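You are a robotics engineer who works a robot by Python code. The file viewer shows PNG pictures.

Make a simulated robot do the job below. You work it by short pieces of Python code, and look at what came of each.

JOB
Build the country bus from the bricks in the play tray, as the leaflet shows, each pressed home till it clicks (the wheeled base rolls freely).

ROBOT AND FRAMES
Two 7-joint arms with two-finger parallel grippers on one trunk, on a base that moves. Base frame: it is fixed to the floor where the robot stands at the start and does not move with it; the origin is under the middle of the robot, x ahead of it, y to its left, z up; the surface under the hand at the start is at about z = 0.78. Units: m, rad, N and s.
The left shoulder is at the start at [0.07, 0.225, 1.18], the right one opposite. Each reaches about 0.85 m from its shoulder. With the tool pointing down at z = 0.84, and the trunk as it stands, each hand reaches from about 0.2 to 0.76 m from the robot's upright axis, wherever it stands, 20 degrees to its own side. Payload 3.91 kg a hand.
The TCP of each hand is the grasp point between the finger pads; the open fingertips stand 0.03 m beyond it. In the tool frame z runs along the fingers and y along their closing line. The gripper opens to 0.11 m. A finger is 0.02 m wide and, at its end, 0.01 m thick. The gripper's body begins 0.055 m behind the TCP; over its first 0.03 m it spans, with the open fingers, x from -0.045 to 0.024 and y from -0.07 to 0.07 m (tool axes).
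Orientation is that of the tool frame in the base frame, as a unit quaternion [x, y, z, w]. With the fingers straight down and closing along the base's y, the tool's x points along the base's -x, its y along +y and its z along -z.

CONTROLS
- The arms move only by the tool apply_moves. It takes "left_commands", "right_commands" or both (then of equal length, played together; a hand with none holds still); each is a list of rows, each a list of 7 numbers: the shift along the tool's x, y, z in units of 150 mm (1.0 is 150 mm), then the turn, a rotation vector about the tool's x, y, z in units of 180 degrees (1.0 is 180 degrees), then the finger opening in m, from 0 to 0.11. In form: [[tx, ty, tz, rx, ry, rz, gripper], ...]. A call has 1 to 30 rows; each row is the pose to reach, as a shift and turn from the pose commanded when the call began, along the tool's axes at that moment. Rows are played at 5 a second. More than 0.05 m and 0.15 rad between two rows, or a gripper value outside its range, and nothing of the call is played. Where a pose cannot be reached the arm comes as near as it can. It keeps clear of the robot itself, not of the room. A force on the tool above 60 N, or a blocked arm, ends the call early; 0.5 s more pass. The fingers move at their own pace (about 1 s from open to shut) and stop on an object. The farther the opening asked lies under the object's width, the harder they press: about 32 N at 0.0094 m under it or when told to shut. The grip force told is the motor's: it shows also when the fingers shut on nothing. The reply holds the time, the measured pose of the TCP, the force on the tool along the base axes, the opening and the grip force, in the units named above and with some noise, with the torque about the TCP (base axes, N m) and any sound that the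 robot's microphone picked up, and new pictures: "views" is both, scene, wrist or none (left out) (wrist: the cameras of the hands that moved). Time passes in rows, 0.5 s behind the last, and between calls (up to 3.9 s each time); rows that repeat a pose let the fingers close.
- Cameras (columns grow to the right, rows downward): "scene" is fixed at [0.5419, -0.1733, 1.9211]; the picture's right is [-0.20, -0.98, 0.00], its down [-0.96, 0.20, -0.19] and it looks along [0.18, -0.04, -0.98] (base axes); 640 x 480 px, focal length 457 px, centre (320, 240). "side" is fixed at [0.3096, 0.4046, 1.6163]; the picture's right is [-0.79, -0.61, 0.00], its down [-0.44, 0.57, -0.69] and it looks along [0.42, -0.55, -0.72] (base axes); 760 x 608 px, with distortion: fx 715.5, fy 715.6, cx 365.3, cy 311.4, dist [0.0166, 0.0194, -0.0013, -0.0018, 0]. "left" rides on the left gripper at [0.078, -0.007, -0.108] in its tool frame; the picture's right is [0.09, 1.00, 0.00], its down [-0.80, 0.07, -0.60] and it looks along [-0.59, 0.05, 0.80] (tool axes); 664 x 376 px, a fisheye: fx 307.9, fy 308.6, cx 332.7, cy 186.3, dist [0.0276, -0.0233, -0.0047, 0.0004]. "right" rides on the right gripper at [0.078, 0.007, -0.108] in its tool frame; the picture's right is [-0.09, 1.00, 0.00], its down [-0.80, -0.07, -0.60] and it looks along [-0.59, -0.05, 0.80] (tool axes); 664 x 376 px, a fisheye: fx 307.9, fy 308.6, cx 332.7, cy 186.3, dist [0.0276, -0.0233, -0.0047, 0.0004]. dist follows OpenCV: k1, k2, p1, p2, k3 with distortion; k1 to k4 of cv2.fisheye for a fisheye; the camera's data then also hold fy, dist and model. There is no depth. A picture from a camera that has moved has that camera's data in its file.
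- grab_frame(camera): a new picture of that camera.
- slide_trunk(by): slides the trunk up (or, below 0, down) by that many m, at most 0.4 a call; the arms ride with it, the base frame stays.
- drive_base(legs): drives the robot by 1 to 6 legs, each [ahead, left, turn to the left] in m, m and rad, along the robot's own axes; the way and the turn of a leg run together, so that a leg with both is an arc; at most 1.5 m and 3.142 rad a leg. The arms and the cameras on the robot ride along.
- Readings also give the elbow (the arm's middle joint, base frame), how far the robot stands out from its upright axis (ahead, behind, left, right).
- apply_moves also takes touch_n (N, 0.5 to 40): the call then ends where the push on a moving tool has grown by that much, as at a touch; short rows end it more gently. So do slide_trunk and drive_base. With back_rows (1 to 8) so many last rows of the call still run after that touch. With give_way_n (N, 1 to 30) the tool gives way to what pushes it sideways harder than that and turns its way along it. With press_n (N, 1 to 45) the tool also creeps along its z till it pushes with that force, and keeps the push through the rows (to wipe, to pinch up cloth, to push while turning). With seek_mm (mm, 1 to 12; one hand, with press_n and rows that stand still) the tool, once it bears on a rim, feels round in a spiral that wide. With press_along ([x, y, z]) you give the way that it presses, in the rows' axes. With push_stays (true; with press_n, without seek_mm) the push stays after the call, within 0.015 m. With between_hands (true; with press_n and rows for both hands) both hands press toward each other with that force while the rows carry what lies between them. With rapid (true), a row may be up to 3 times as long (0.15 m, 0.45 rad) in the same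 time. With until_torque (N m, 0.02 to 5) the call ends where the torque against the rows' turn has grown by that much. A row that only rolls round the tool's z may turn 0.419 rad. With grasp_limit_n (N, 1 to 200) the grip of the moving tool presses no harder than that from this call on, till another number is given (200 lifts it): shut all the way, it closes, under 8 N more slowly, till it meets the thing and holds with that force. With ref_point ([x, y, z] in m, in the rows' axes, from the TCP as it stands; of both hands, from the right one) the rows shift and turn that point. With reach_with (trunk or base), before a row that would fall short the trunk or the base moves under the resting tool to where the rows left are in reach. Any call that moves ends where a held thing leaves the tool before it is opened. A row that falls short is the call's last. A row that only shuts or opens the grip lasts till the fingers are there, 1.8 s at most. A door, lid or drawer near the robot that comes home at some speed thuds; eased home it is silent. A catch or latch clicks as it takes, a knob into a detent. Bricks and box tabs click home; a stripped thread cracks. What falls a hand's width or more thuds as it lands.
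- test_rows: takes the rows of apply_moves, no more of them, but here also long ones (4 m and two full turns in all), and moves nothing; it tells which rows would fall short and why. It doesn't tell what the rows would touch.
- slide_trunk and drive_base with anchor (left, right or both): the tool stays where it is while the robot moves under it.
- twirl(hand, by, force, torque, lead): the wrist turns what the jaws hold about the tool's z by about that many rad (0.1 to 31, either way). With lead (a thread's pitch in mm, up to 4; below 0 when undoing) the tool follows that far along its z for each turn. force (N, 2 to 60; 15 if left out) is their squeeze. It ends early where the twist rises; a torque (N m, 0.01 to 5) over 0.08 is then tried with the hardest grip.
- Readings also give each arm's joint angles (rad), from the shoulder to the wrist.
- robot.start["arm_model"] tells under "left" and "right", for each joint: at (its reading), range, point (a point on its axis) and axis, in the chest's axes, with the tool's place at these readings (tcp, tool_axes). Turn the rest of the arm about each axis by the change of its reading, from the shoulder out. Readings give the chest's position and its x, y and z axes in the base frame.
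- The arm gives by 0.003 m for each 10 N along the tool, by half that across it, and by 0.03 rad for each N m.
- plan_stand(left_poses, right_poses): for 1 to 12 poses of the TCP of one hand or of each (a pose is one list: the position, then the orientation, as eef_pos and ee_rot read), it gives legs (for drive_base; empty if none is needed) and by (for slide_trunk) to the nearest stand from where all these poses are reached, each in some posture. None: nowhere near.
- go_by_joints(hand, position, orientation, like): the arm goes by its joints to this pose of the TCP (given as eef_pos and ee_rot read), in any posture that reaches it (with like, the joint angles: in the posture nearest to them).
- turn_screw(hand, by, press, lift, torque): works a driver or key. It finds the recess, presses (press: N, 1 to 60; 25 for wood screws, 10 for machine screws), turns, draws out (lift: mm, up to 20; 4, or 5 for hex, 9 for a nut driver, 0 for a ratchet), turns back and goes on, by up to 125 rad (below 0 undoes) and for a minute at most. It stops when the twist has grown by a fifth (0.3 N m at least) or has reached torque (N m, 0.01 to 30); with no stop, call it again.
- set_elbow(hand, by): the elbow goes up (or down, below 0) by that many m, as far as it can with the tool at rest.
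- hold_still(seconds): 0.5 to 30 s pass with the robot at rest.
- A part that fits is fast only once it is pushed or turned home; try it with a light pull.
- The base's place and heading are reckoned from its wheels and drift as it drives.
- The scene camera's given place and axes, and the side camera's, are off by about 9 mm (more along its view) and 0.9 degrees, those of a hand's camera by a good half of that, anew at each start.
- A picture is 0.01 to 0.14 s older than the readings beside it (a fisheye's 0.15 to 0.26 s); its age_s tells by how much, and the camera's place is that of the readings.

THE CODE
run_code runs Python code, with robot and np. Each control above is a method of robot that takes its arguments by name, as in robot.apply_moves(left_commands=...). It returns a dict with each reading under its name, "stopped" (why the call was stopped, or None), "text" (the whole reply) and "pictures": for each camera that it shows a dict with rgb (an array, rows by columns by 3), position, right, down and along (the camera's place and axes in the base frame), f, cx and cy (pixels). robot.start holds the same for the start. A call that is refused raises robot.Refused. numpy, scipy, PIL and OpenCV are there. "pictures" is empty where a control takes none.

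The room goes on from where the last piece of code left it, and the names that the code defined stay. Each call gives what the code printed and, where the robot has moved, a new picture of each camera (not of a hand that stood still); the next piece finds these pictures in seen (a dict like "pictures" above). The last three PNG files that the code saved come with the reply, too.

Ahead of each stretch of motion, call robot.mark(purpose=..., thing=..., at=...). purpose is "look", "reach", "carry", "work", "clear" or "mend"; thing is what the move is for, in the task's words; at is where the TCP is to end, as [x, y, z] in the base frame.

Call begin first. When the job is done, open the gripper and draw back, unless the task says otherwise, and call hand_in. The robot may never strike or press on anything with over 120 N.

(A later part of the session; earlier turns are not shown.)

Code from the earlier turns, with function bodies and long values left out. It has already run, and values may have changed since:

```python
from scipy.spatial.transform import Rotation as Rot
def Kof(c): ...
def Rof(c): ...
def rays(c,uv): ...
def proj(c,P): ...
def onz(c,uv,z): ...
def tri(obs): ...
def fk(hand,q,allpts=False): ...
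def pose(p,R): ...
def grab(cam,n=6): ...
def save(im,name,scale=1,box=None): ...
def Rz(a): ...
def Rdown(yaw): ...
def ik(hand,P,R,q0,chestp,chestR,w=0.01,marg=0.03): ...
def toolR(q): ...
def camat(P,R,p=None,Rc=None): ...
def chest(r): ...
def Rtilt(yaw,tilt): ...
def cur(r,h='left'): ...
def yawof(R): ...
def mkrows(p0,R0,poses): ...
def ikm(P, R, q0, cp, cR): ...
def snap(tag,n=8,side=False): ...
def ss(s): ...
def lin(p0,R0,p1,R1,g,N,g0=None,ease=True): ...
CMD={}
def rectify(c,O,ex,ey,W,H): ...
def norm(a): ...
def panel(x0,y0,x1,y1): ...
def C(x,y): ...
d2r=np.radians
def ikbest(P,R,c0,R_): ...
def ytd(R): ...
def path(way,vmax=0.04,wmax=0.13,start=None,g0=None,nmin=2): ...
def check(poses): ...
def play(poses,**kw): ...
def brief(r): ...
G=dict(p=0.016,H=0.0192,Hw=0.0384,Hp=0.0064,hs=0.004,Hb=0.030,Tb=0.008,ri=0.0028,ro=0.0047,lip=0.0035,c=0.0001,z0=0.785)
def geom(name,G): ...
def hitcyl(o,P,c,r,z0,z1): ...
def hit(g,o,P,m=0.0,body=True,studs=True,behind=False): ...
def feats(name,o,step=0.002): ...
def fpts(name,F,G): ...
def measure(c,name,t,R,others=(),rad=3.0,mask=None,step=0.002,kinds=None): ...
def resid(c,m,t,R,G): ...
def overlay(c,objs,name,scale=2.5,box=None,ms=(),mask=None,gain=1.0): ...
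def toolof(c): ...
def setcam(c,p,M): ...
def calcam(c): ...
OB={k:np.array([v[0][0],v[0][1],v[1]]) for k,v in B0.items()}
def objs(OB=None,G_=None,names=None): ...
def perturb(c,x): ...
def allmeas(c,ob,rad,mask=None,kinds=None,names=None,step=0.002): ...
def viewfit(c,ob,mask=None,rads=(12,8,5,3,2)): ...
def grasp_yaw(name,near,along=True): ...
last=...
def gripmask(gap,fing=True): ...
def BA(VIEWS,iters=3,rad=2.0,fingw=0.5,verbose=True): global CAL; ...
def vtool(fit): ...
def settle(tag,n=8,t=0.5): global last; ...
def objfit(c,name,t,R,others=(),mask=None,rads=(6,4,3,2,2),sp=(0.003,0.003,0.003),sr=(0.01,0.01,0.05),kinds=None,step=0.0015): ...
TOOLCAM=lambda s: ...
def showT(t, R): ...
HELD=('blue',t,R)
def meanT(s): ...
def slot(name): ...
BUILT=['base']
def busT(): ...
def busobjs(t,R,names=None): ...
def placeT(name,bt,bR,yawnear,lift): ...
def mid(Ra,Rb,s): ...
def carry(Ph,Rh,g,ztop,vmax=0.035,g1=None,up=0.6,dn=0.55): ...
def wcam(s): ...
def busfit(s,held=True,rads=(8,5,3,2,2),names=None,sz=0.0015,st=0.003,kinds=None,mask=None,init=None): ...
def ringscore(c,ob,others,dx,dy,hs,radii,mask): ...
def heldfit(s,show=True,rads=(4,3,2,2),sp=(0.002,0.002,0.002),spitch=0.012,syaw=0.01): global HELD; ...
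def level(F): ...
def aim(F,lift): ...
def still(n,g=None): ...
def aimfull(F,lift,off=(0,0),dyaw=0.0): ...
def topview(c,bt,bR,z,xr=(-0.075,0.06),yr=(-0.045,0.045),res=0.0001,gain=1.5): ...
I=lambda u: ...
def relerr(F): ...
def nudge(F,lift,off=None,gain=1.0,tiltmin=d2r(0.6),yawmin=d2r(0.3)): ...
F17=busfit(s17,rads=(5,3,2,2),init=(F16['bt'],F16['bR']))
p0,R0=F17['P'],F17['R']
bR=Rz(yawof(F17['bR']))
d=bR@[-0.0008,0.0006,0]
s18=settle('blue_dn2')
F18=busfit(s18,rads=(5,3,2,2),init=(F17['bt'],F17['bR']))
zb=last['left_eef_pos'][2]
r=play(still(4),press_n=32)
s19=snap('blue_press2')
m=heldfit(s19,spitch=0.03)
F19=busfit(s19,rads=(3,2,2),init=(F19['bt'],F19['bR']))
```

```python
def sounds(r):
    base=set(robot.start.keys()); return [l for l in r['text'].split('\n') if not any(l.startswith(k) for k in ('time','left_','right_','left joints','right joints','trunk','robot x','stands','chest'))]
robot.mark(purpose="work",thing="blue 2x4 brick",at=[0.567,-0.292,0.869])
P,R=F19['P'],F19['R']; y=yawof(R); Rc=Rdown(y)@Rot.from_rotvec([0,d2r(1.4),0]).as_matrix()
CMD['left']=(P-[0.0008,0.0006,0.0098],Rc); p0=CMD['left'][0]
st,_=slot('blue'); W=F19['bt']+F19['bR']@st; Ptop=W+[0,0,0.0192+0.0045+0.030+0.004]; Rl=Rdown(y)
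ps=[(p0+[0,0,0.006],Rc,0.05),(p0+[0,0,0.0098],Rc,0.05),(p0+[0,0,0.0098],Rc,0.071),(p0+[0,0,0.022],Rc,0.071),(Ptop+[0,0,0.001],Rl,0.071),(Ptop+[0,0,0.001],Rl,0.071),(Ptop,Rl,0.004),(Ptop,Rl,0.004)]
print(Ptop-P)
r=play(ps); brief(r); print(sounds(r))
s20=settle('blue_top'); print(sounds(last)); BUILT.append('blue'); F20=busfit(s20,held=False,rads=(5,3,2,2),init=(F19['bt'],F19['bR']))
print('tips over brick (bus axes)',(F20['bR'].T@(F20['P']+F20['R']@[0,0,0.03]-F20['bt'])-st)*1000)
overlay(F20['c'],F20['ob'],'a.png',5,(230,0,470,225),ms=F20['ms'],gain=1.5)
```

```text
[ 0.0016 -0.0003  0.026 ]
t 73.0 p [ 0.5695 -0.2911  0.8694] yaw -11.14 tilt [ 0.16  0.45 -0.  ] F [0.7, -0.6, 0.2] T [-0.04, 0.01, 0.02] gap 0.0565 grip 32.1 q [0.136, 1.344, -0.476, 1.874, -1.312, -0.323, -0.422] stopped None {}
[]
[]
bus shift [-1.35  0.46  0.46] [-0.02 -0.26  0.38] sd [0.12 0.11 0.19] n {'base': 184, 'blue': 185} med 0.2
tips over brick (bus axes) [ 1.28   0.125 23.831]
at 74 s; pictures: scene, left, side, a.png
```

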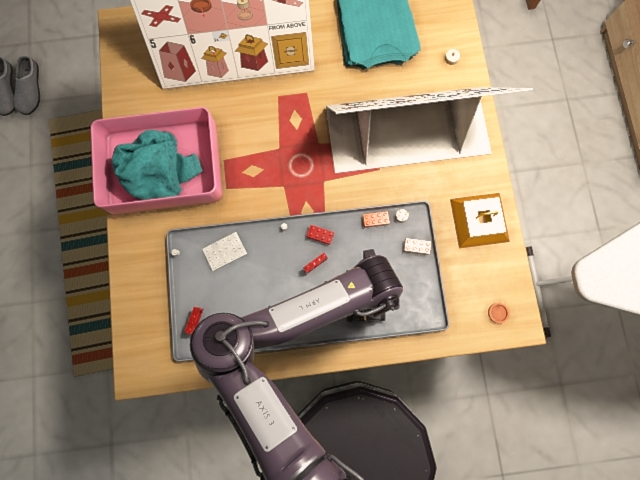

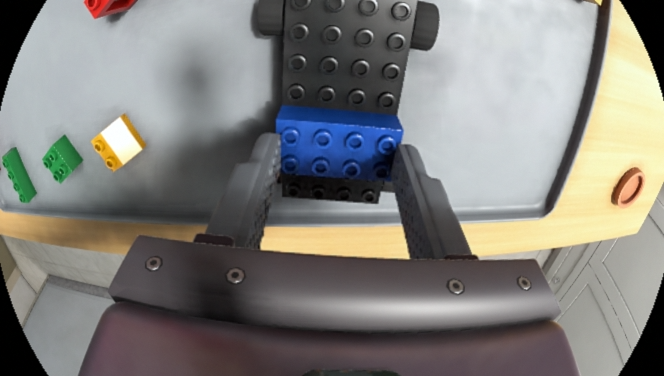

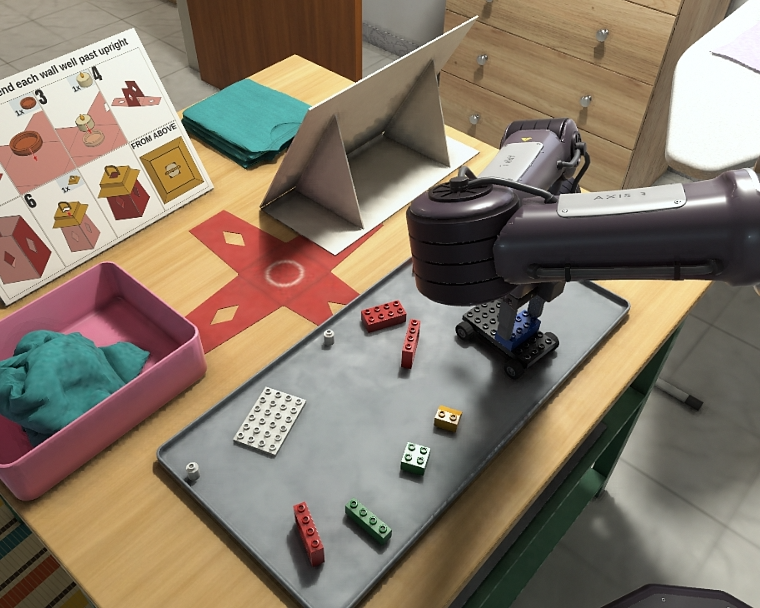

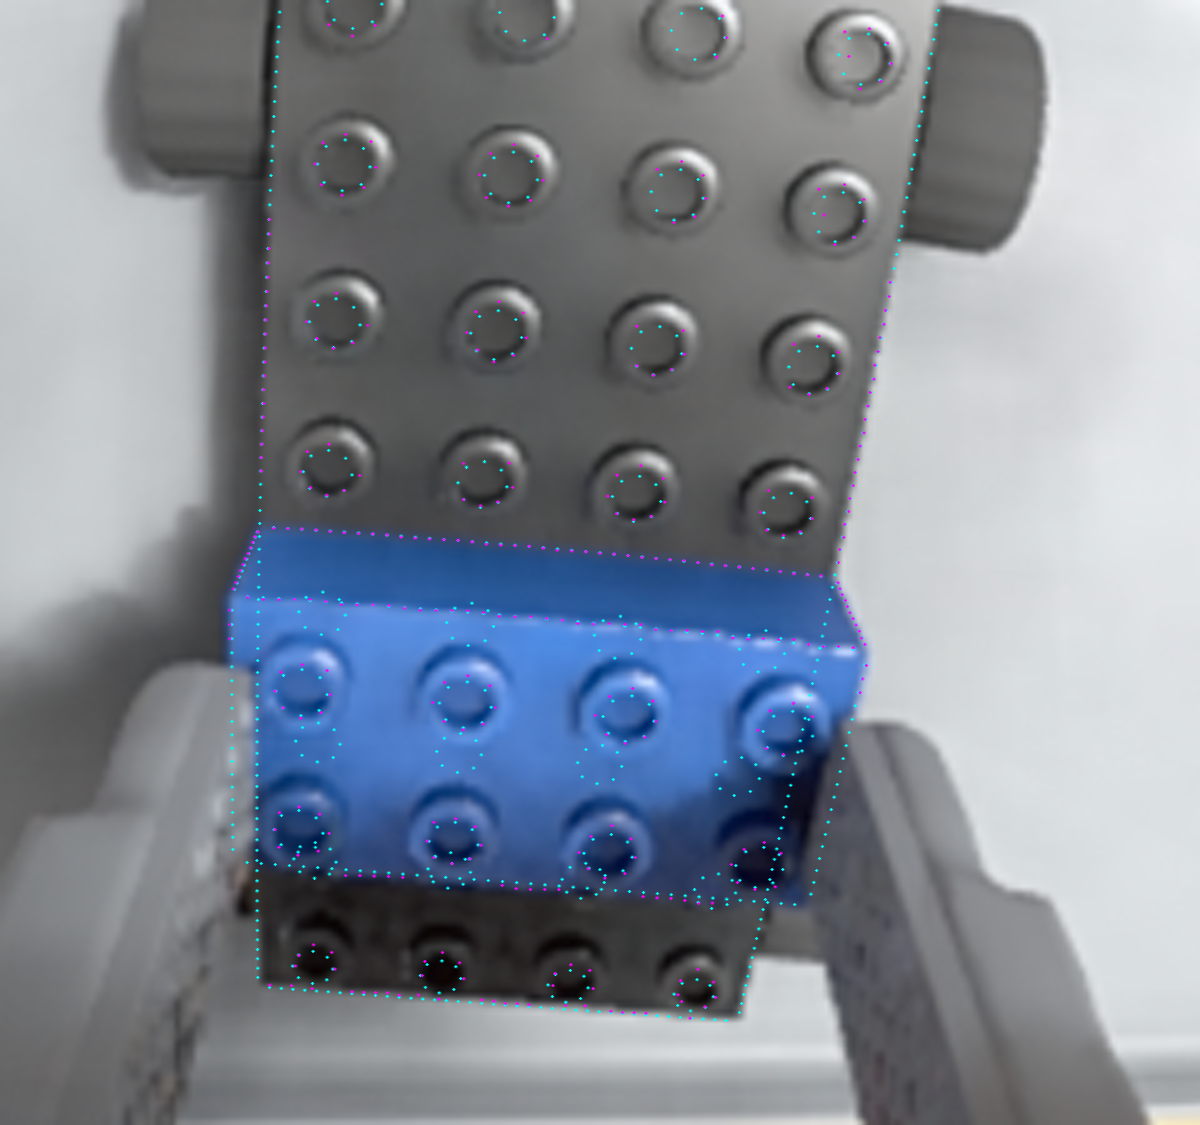

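```python
robot.mark(purpose="work",thing="blue 2x4 brick",at=[0.568,-0.292,0.869])
CMD['left']=(F20['P'],F20['R']); p0,R0=CMD['left']; Rl=Rdown(yawof(F20['bR'])); W=F20['bt']+F20['bR']@st
Ptop=np.r_[W[:2],p0[2]+0.0045]
r=play([(p0,R0,0.061),(Ptop,Rl,0.061),(Ptop,Rl,0.061),(Ptop,Rl,0.006)]); brief(r); print(sounds(r))
if r['left_finger_gap']<0.012:
    zb=last['left_eef_pos'][2]
    r=play(still(8),press_n=44); brief(r); print(sounds(r),r['left_mean force']); print('sunk',zb-r['left_eef_pos'][2])
    s21=snap('blue_top2'); F21=busfit(s21,held=False,rads=(5,3,2,2),init=(F20['bt'],F20['bR']))
    print('tips over brick (bus axes)',(F21['bR'].T@(F21['P']+F21['R']@[0,0,0.03]-F21['bt'])-st)*1000)
    overlay(F21['c'],F21['ob'],'a.png',5,(230,0,470,225),ms=F21['ms'],gain=1.5)
```

```text
t 75.7 p [ 0.5691 -0.2906  0.8738] yaw -11.59 tilt [-0.38 -0.31 -0.  ] F [-0.7, 0.1, 0.2] T [0.01, 0.03, 0.02] gap 0.007 grip 0.1 q [0.136, 1.354, -0.469, 1.878, -1.314, -0.298, -0.429] stopped None {}
[]
t 77.5 p [ 0.5704 -0.2932  0.8693] yaw -11.59 tilt [ 0.05  0.46 -0.  ] F [1.1, 5.3, 44.1] T [0.26, 0.05, 0.02] gap 0.0073 grip 1.7 q [0.148, 1.328, -0.476, 1.848, -1.319, -0.321, -0.45] stopped None {'heard': 'click'}
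['heard: click'] [0.74, 3.71, 31.5]
sunk 0.0045000000000000595
bus shift [ 2.21 -1.42 -0.34] [ 0.02  0.06 -0.04] sd [0.12 0.11 0.18] n {'base': 148, 'blue': 147} med 0.16
tips over brick (bus axes) [ 0.5256  0.3819 24.465 ]
at 78 s; pictures: scene, right, left, side, a.png
```

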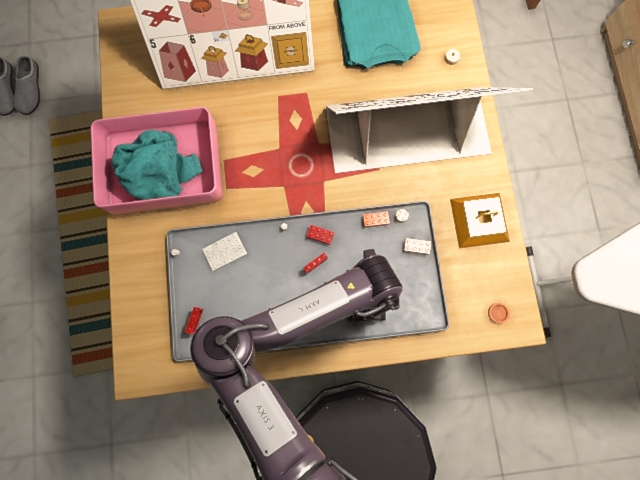

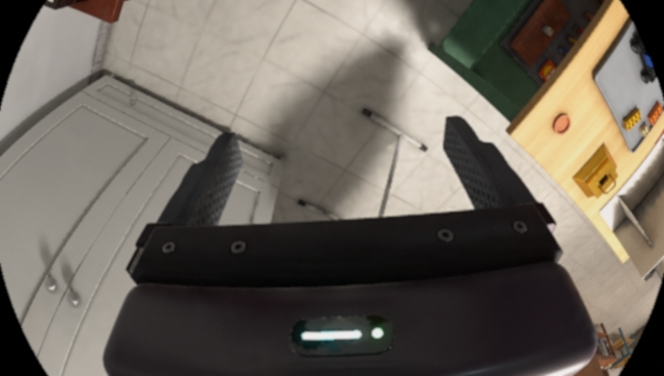

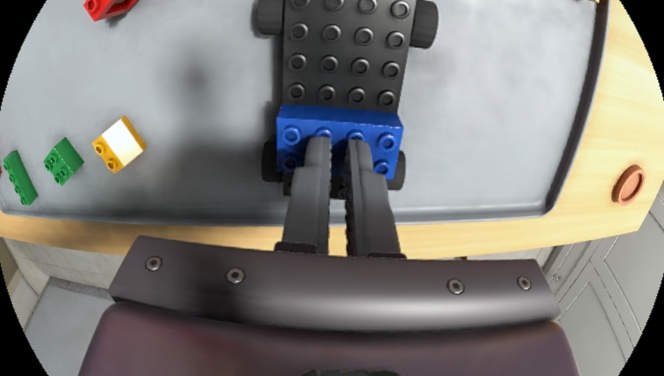

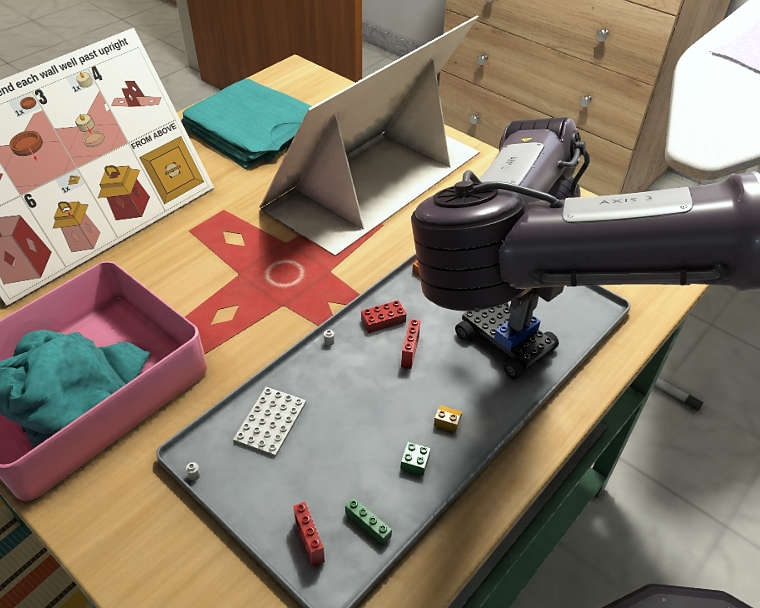

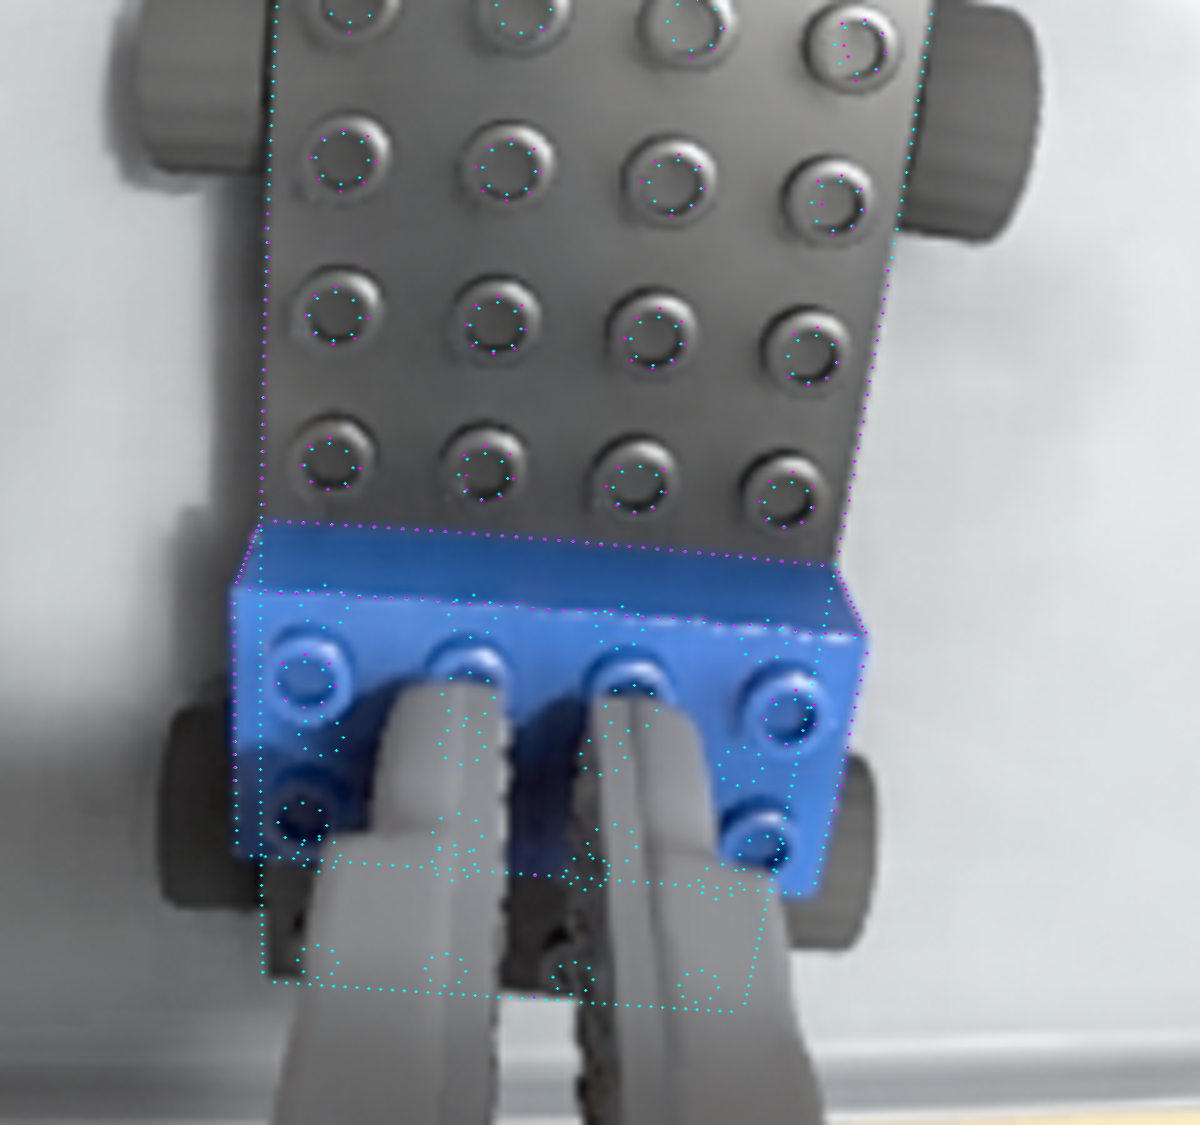

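```python
def setbus(F): OB['base']=np.r_[F['bt'][:2],yawof(F['bR'])]
setbus(F20); del OB['blue']; OFF=(-0.0005,0.0)
def world(): return busobjs(*busT())+[o for o in objs() if o[0]!='base']
def reach(name,Ph,Rh,g,ztop,sink=0.0,g0=None):
    """from the present place (commanded 'sink' lower, if pressing) up, over and down to the hover pose"""
    P,R=cur(last); CMD['left']=(P-[0,0,sink],Rdown(yawof(R)) if sink else R); p0,R0=CMD['left']; g0=CMD['g'] if g0 is None else g0
    d=Ph-P; a=P+d*0.02; a[2]=P[2]+max(0.012,(ztop-P[2])*0.6); m=P+d*0.3; m[2]=max(ztop,a[2]); m2=P+d*0.72; m2[2]=ztop; b=P+d*0.97; b[2]=Ph[2]+(ztop-Ph[2])*0.45
    return path([(a,mid(R0,Rh,0.01),g0),(m,mid(R0,Rh,0.3),g),(m2,mid(R0,Rh,0.78),g),(b,mid(R0,Rh,0.99),g),(Ph+[0,0,0.001],Rh,g)],vmax=0.036)+[(Ph,Rh,g)]
def pickfit(name,s,rads=(8,5,3,2,2),show=True):
    c,P,R=wcam(s); o=OB[name]; oth=[x for x in world() if x[0]!=name]
    t,Rb,m,e,sdv=objfit(c,name,np.array([o[0],o[1],G['z0']]),Rz(o[2]),oth,gripmask(s['gap']),rads,sp=(0.006,0.006,0.001),sr=(0.003,0.003,0.05 if name not in('w1','w2') else 1e-4))
    print(name,'moved',((t-[o[0],o[1],G['z0']])*1000).round(2),'yaw',round(np.degrees((yawof(Rb)-o[2]+np.pi)%(2*np.pi)-np.pi),2),'med',round(e,2),'n',len(m['w']))
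    OB[name]=np.r_[t[:2],yawof(Rb)]; CMD['left']=(P,R)
    if show: overlay(c,[(name,t,Rb)],'a.png',3.5,(130,0,560,260),ms=[m])
    return t,Rb
o=OB['red']; yw=grasp_yaw('red',d2r(-11)); Ph=np.array([o[0],o[1],0.865])
robot.mark(purpose="reach",thing="red 2x4 brick",at=[float(o[0]),float(o[1]),0.82])
ps=reach('red',Ph,Rdown(yw),0.08,0.905,sink=0.014); print(np.array([p[0] for p in ps]),check(ps))
r=play(ps); brief(r)
s22=settle('red_hover'); t,Rb=pickfit('red',s22)
```

```text
[[ 0.5715 -0.2927  0.8772]
 [ 0.5818 -0.2883  0.8966]
 [ 0.6161 -0.2738  0.9044]
 [ 0.6472 -0.2605  0.905 ]
 [ 0.678  -0.2475  0.905 ]
 [ 0.7077 -0.2348  0.9049]
 [ 0.739  -0.2215  0.8943]
 [ 0.7547 -0.2148  0.878 ]
 [ 0.7577 -0.2135  0.866 ]
 [ 0.7577 -0.2135  0.865 ]] every row is in reach
t 80.6 p [ 0.7542 -0.2105  0.8629] yaw -30.02 tilt [-0.47  0.01  0.  ] F [-0.5, -0.1, -0.1] T [0.03, -0.01, 0.01] gap 0.0799 grip 0.0 q [0.363, 1.281, -0.508, 1.107, -1.33, -0.176, -1.445] stopped None {}
red moved [-1.03 -1.81  0.05] yaw -0.28 med 0.19 n 226
at 81 s; pictures: scene, right, left, side, a.png
```

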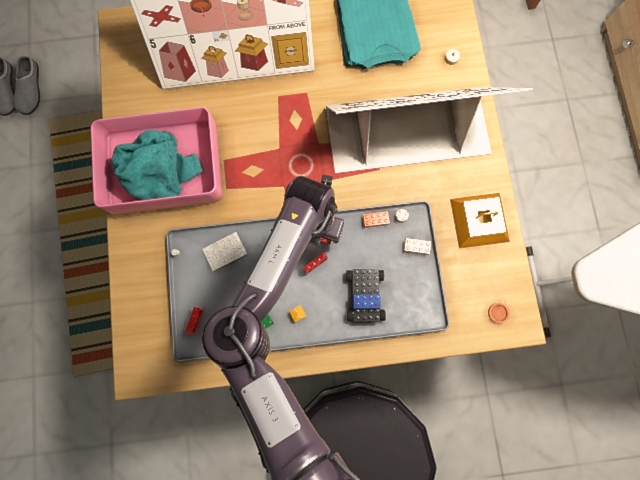

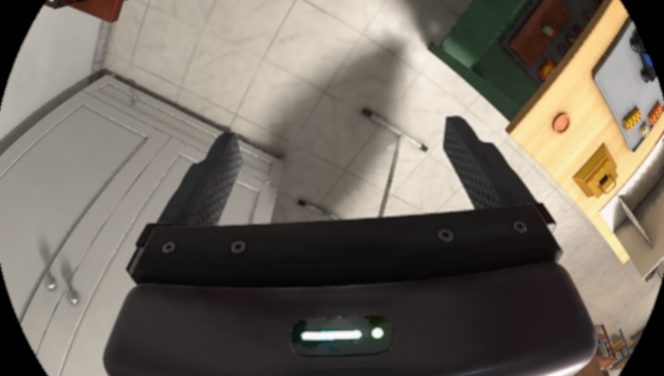

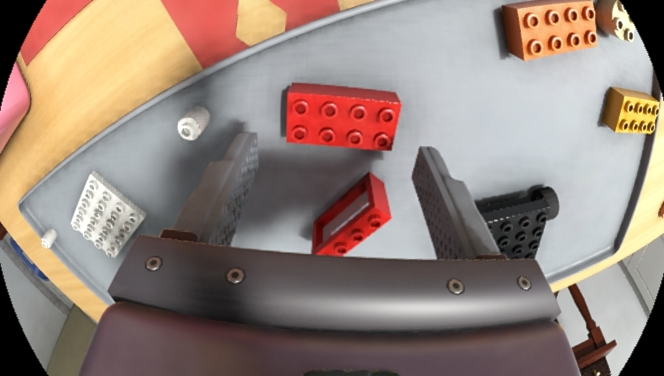

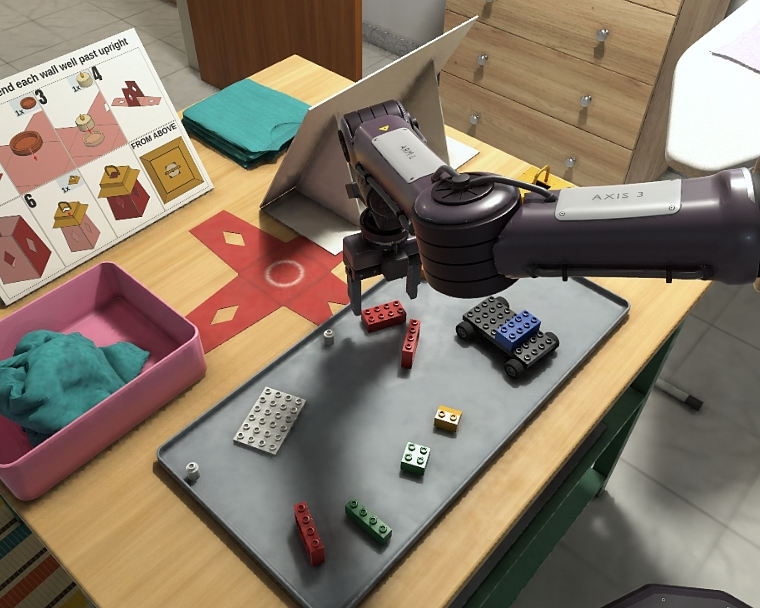

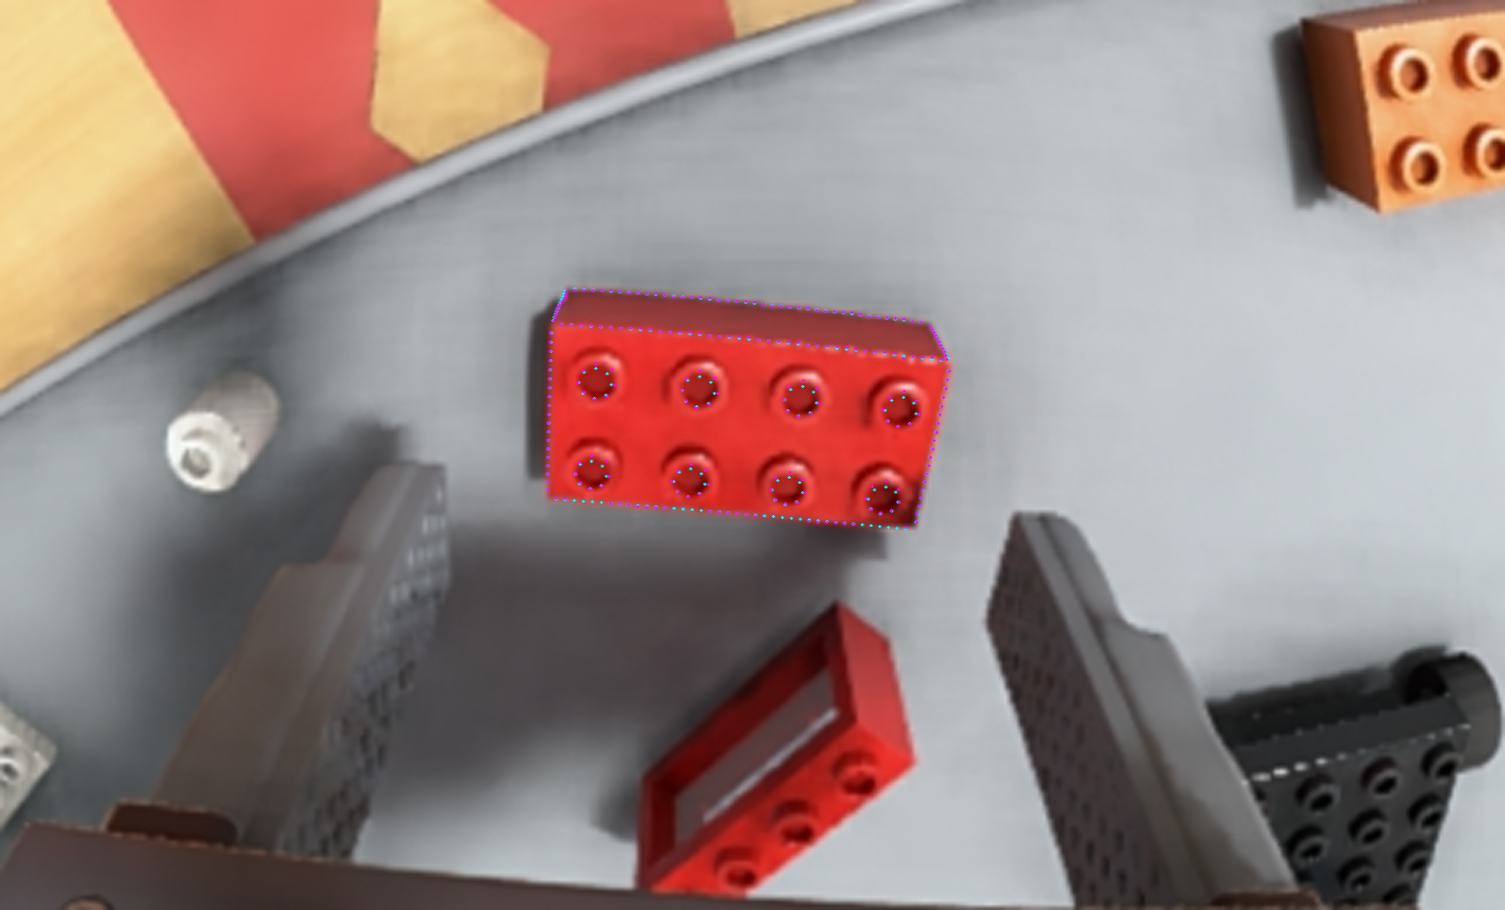

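```python
FL=np.diag([1,-1,-1.])
def grip(name,t,Rb,yw,gopen,gclose,tip=0.004,dx=0.0,dy=0.0):
    global HELD
    R=Rdown(yw); Pg=np.array([t[0],t[1],t[2]+0.030+tip])+R@[dx,dy,0]; p0,R0=CMD['left']
    ps=path([(np.r_[Pg[:2],Pg[2]+(p0[2]-Pg[2])*0.6],R,gopen),(Pg+[0,0,0.001],R,gopen)],vmax=0.018)+[(Pg,R,gopen),(Pg,R,gclose)]
    r=play(ps); brief(r); print(sounds(r))
    HELD=(name,R.T@(t-Pg)*[1,0,1],R.T@Rb); del OB[name]; return r
def bring(name,yawnear,lift,off,g,ztop):
    bt,bR=busT(); Ph,Rh=placeT(name,bt+bR@[off[0],off[1],0],bR,yawnear,lift)
    robot.mark(purpose="carry",thing=THING[name],at=[float(x) for x in placeT(name,bt,bR,yawnear,0)[0]])
    ps=carry(Ph,Rh,g,ztop); tx=check(ps)
    if 'every row' not in tx: print(tx); return None
    r=play(ps); brief(r); print(sounds(r)); return r
def look(tag,rads=(5,3,2,2),show=False,init=None,hr=(4,3,2,2),**kw):
    global FF,SS
    SS=settle(tag); print('F',last['left_mean force'],sounds(last)); m=heldfit(SS,spitch=0.02,rads=hr); FF=busfit(SS,rads=rads,init=init,**kw); setbus(FF)
    if show: overlay(FF['c'],FF['ob'],'a.png',5,(200,0,500,260),ms=FF['ms']+[m],gain=1.4)
    return FF
THING={'red':'red 2x4 brick','yellow':'yellow 2x4 brick','slope':'yellow slope','w1':'first white lamp','w2':'second white lamp','g14':'green 1x4 brick','win1':'rear window','win2':'front window','plate':'white roof plate','g22':'green 2x2 brick','tan':'tan round brick'}
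r=grip('red',t,Rb,grasp_yaw('red',d2r(-11)),0.076,0.05)
if 0.06<r['left_finger_gap']<0.066:
    r=bring('red',d2r(-11),0.015,(0.005,0),0.05,0.895)
    F=look('red_over',rads=(7,5,3,2,2),show=True)
```

```text
t 83.0 p [ 0.7578 -0.2154  0.8189] yaw -30.49 tilt [ 0.11 -0.03  0.  ] F [-0.1, 0.3, 0.7] T [0.01, 0.03, 0.02] gap 0.063 grip 32.0 q [0.405, 1.18, -0.564, 0.977, -1.258, -0.227, -1.536] stopped None {}
[]
t 85.9 p [ 0.6053 -0.2995  0.8635] yaw -11.25 tilt [ 0.33 -0.15  0.  ] F [-0.4, 0.5, 0.8] T [-0.02, 0.03, 0.01] gap 0.0629 grip 31.5 q [0.304, 1.307, -0.602, 1.717, -1.321, -0.293, -0.529] stopped None {}
[]
F [-0.36, -0.23, 0.19] []
held t(mm) [ 0.82 -0.03 33.76] yaw -90.03 tilt 0.05 -0.10 med 0.3 sd [0.06 0.1  0.18]
bus shift [ 1.12 -1.26 -0.12] [ 0.01 -0.12  0.1 ] sd [0.25 0.14 0.27] n {'base': 107, 'blue': 101} med 0.22
held - slot (bus axes, mm) [ 5.53  0.52 14.32] yaw -0.15 tilt [ 0.18 -0.33]
at 86 s; pictures: scene, left, side, a.png
```

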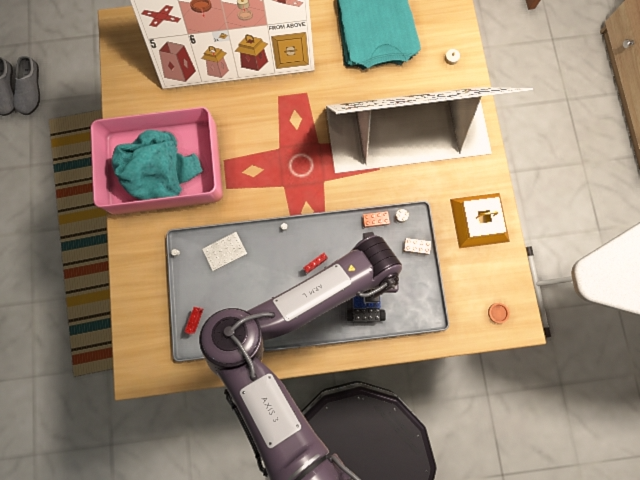

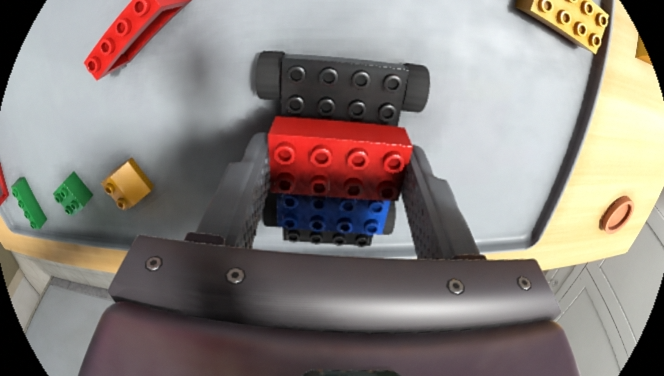

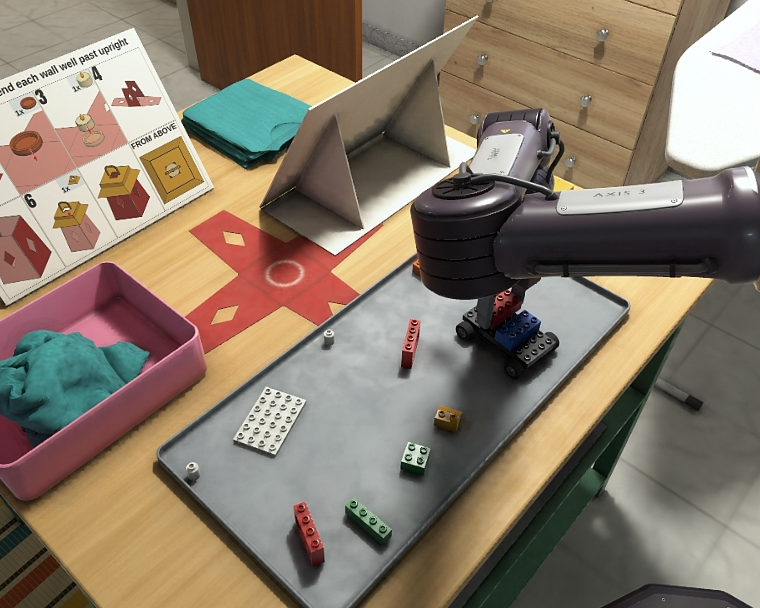

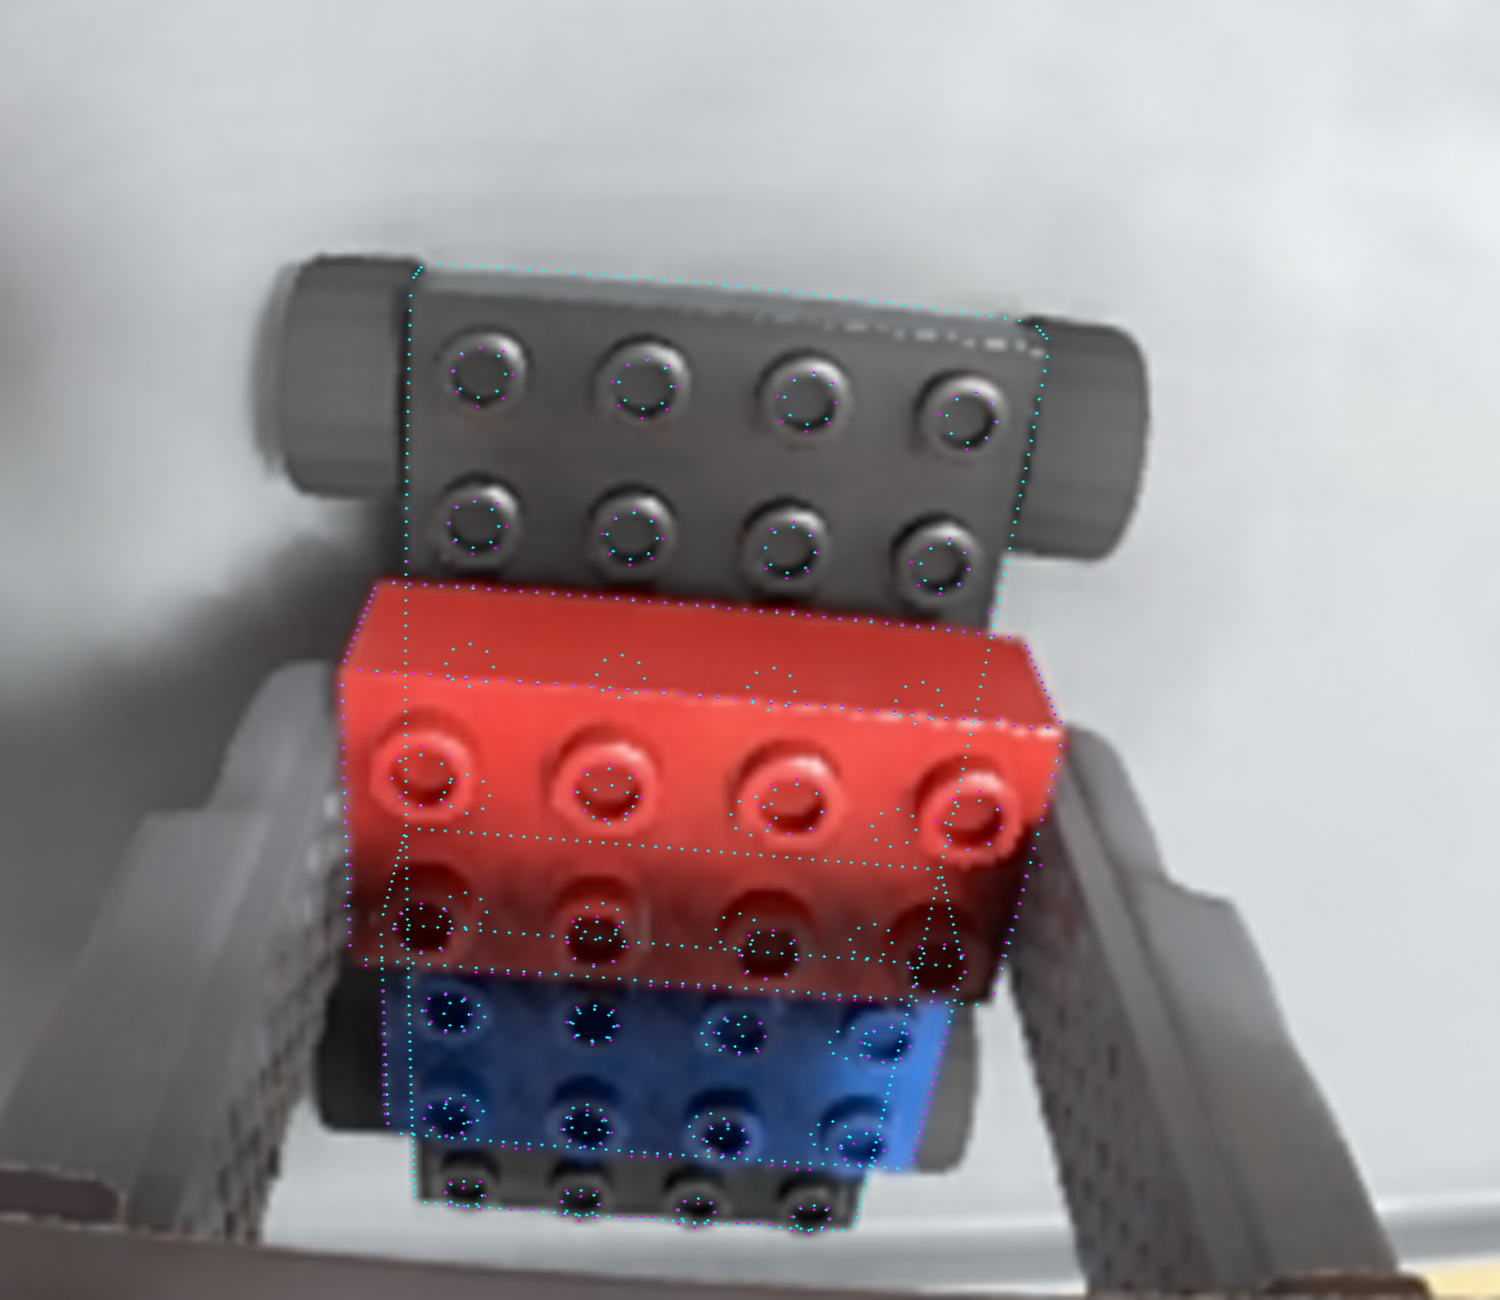

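```python
def glide(P1,R1,fr=(0.6,0.9,1.0),zfr=(0.45,0.75,1.0),**kw):
    p0,R0=CMD['left']; rv=Rot.from_matrix(R1@R0.T).as_rotvec()
    r=play([(np.r_[p0[:2]+(P1-p0)[:2]*a,p0[2]+(P1-p0)[2]*b],Rot.from_rotvec(rv*a).as_matrix()@R0,CMD['g']) for a,b in zip(fr,zfr)],**kw)
    if r['stopped'] or sounds(r): print(r['stopped'],sounds(r))
    return r
glide(*nudge(FF,0.0068,off=(-0.0006,0.0)))
F=look('red_2',init=(FF['bt'],FF['bR']))
```

```text
F [-0.4, -0.14, -0.25] []
held t(mm) [ 0.8  -0.03 33.74] yaw -90.02 tilt 0.06 -0.15 med 0.3 sd [0.06 0.1  0.17]
bus shift [ 0.59  0.05 -0.28] [ 0.01 -0.09  0.09] sd [0.24 0.13 0.25] n {'base': 107, 'blue': 100} med 0.23
held - slot (bus axes, mm) [-0.03  0.28  7.66] yaw -0.21 tilt [ 0.16 -0.43]
at 88 s; pictures: scene, left, side
```

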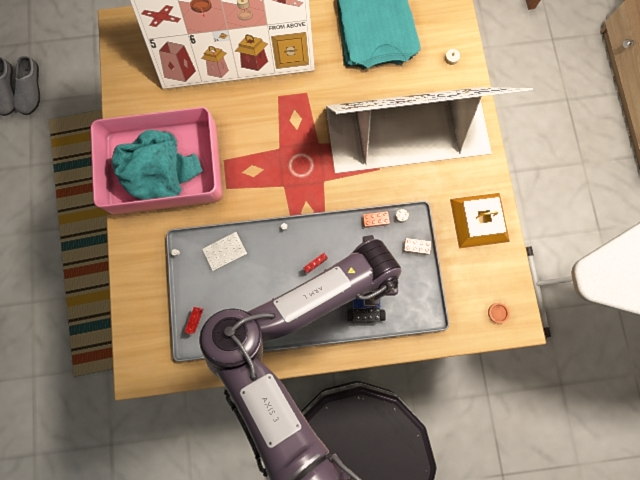

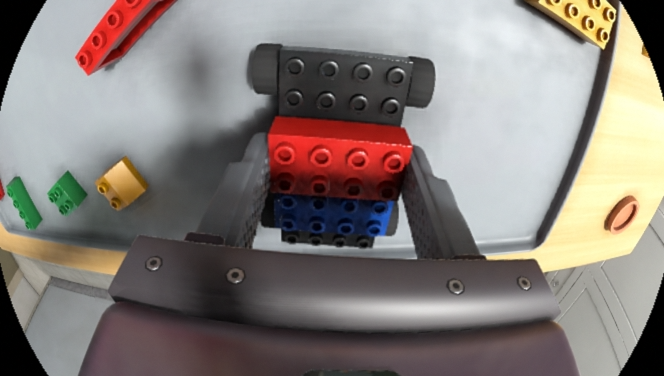

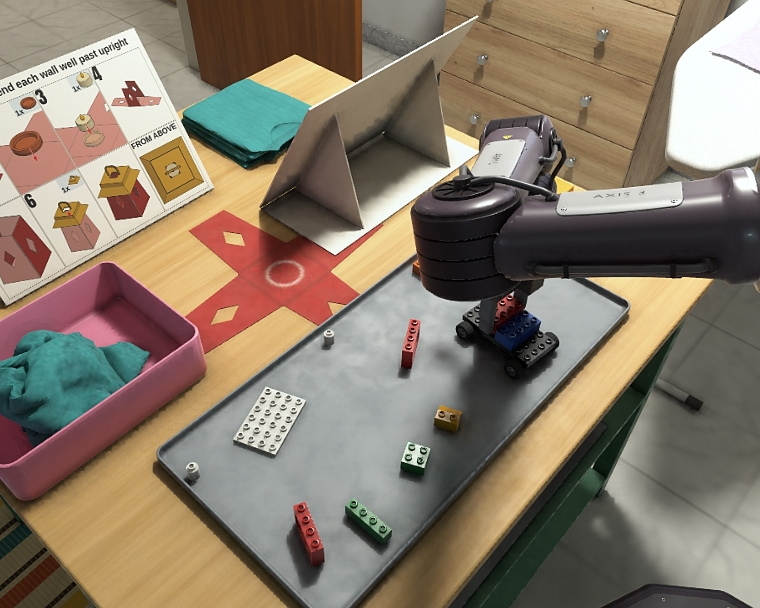

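```python
robot.mark(purpose="work",thing=THING['red'],at=[float(x) for x in placeT('red',*busT(),d2r(-11),0)[0]])
glide(*nudge(FF,0.0022,off=(-0.0008,0.0)),fr=(1,1),zfr=(0.45,1))
F=look('red_3',init=(FF['bt'],FF['bR']))
```

```text
F [-0.01, 0.18, 3.03] []
held t(mm) [ 0.76 -0.03 33.74] yaw -90.02 tilt 0.05 -0.22 med 0.28 sd [0.06 0.1  0.17]
bus shift [-0.22  0.37  0.18] [ 0.02 -0.04 -0.08] sd [0.22 0.13 0.22] n {'base': 106, 'blue': 107} med 0.2
held - slot (bus axes, mm) [-0.99  0.02  2.94] yaw -0.17 tilt [ 0.06 -0.41]
at 89 s; pictures: scene, left, side
```

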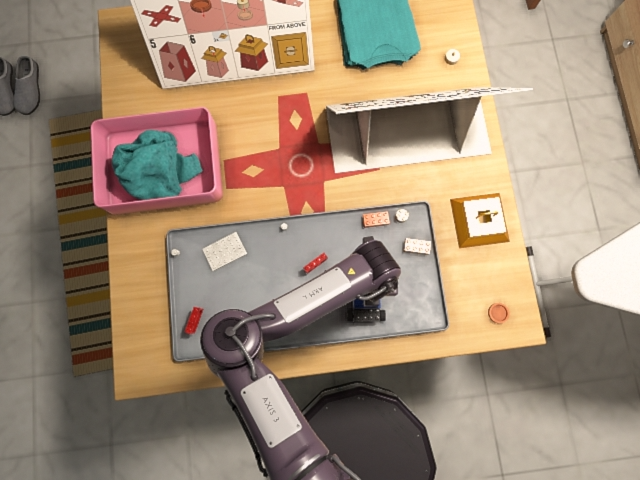

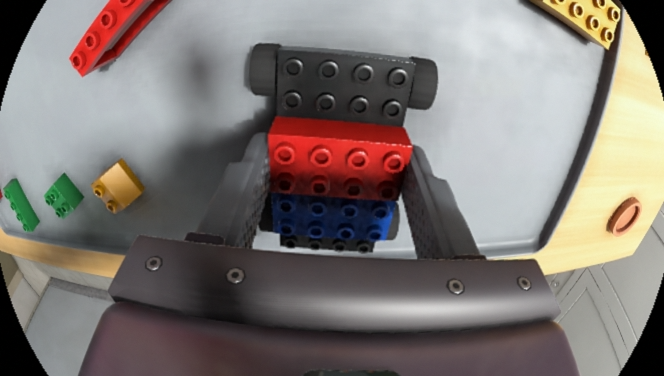

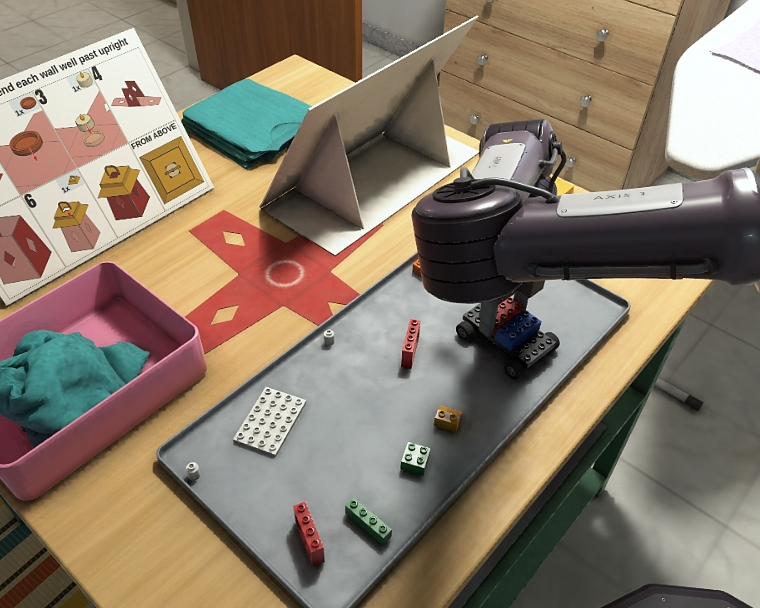

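```python
r=play(still(6),press_n=33); brief(r); print(sounds(r),r['left_mean force'])
SS=snap('red_4'); m=heldfit(SS,spitch=0.02); FF=busfit(SS,rads=(5,3,2,2),init=(FF['bt'],FF['bR']))
```

```text
t 90.4 p [ 0.5996 -0.2996  0.8491] yaw -11.25 tilt [ 0.27  0.43 -0.  ] F [0.4, 5.3, 33.7] T [0.18, 0.1, -0.05] gap 0.063 grip 31.8 q [0.293, 1.274, -0.621, 1.688, -1.288, -0.325, -0.553] stopped None {'heard': 'click'}
['heard: click'] [0.65, 3.36, 23.53]
held t(mm) [ 0.7  -0.07 33.5 ] yaw -90.08 tilt 0.05 -0.66 med 0.29 sd [0.06 0.1  0.17]
bus shift [ 1.28 -1.16 -0.51] [0.03 0.02 0.04] sd [0.23 0.13 0.22] n {'base': 67, 'blue': 111} med 0.2
held - slot (bus axes, mm) [-0.95  0.03 -0.46] yaw -0.19 tilt [ 0.23 -0.41]
at 91 s; pictures: scene, left, side
```

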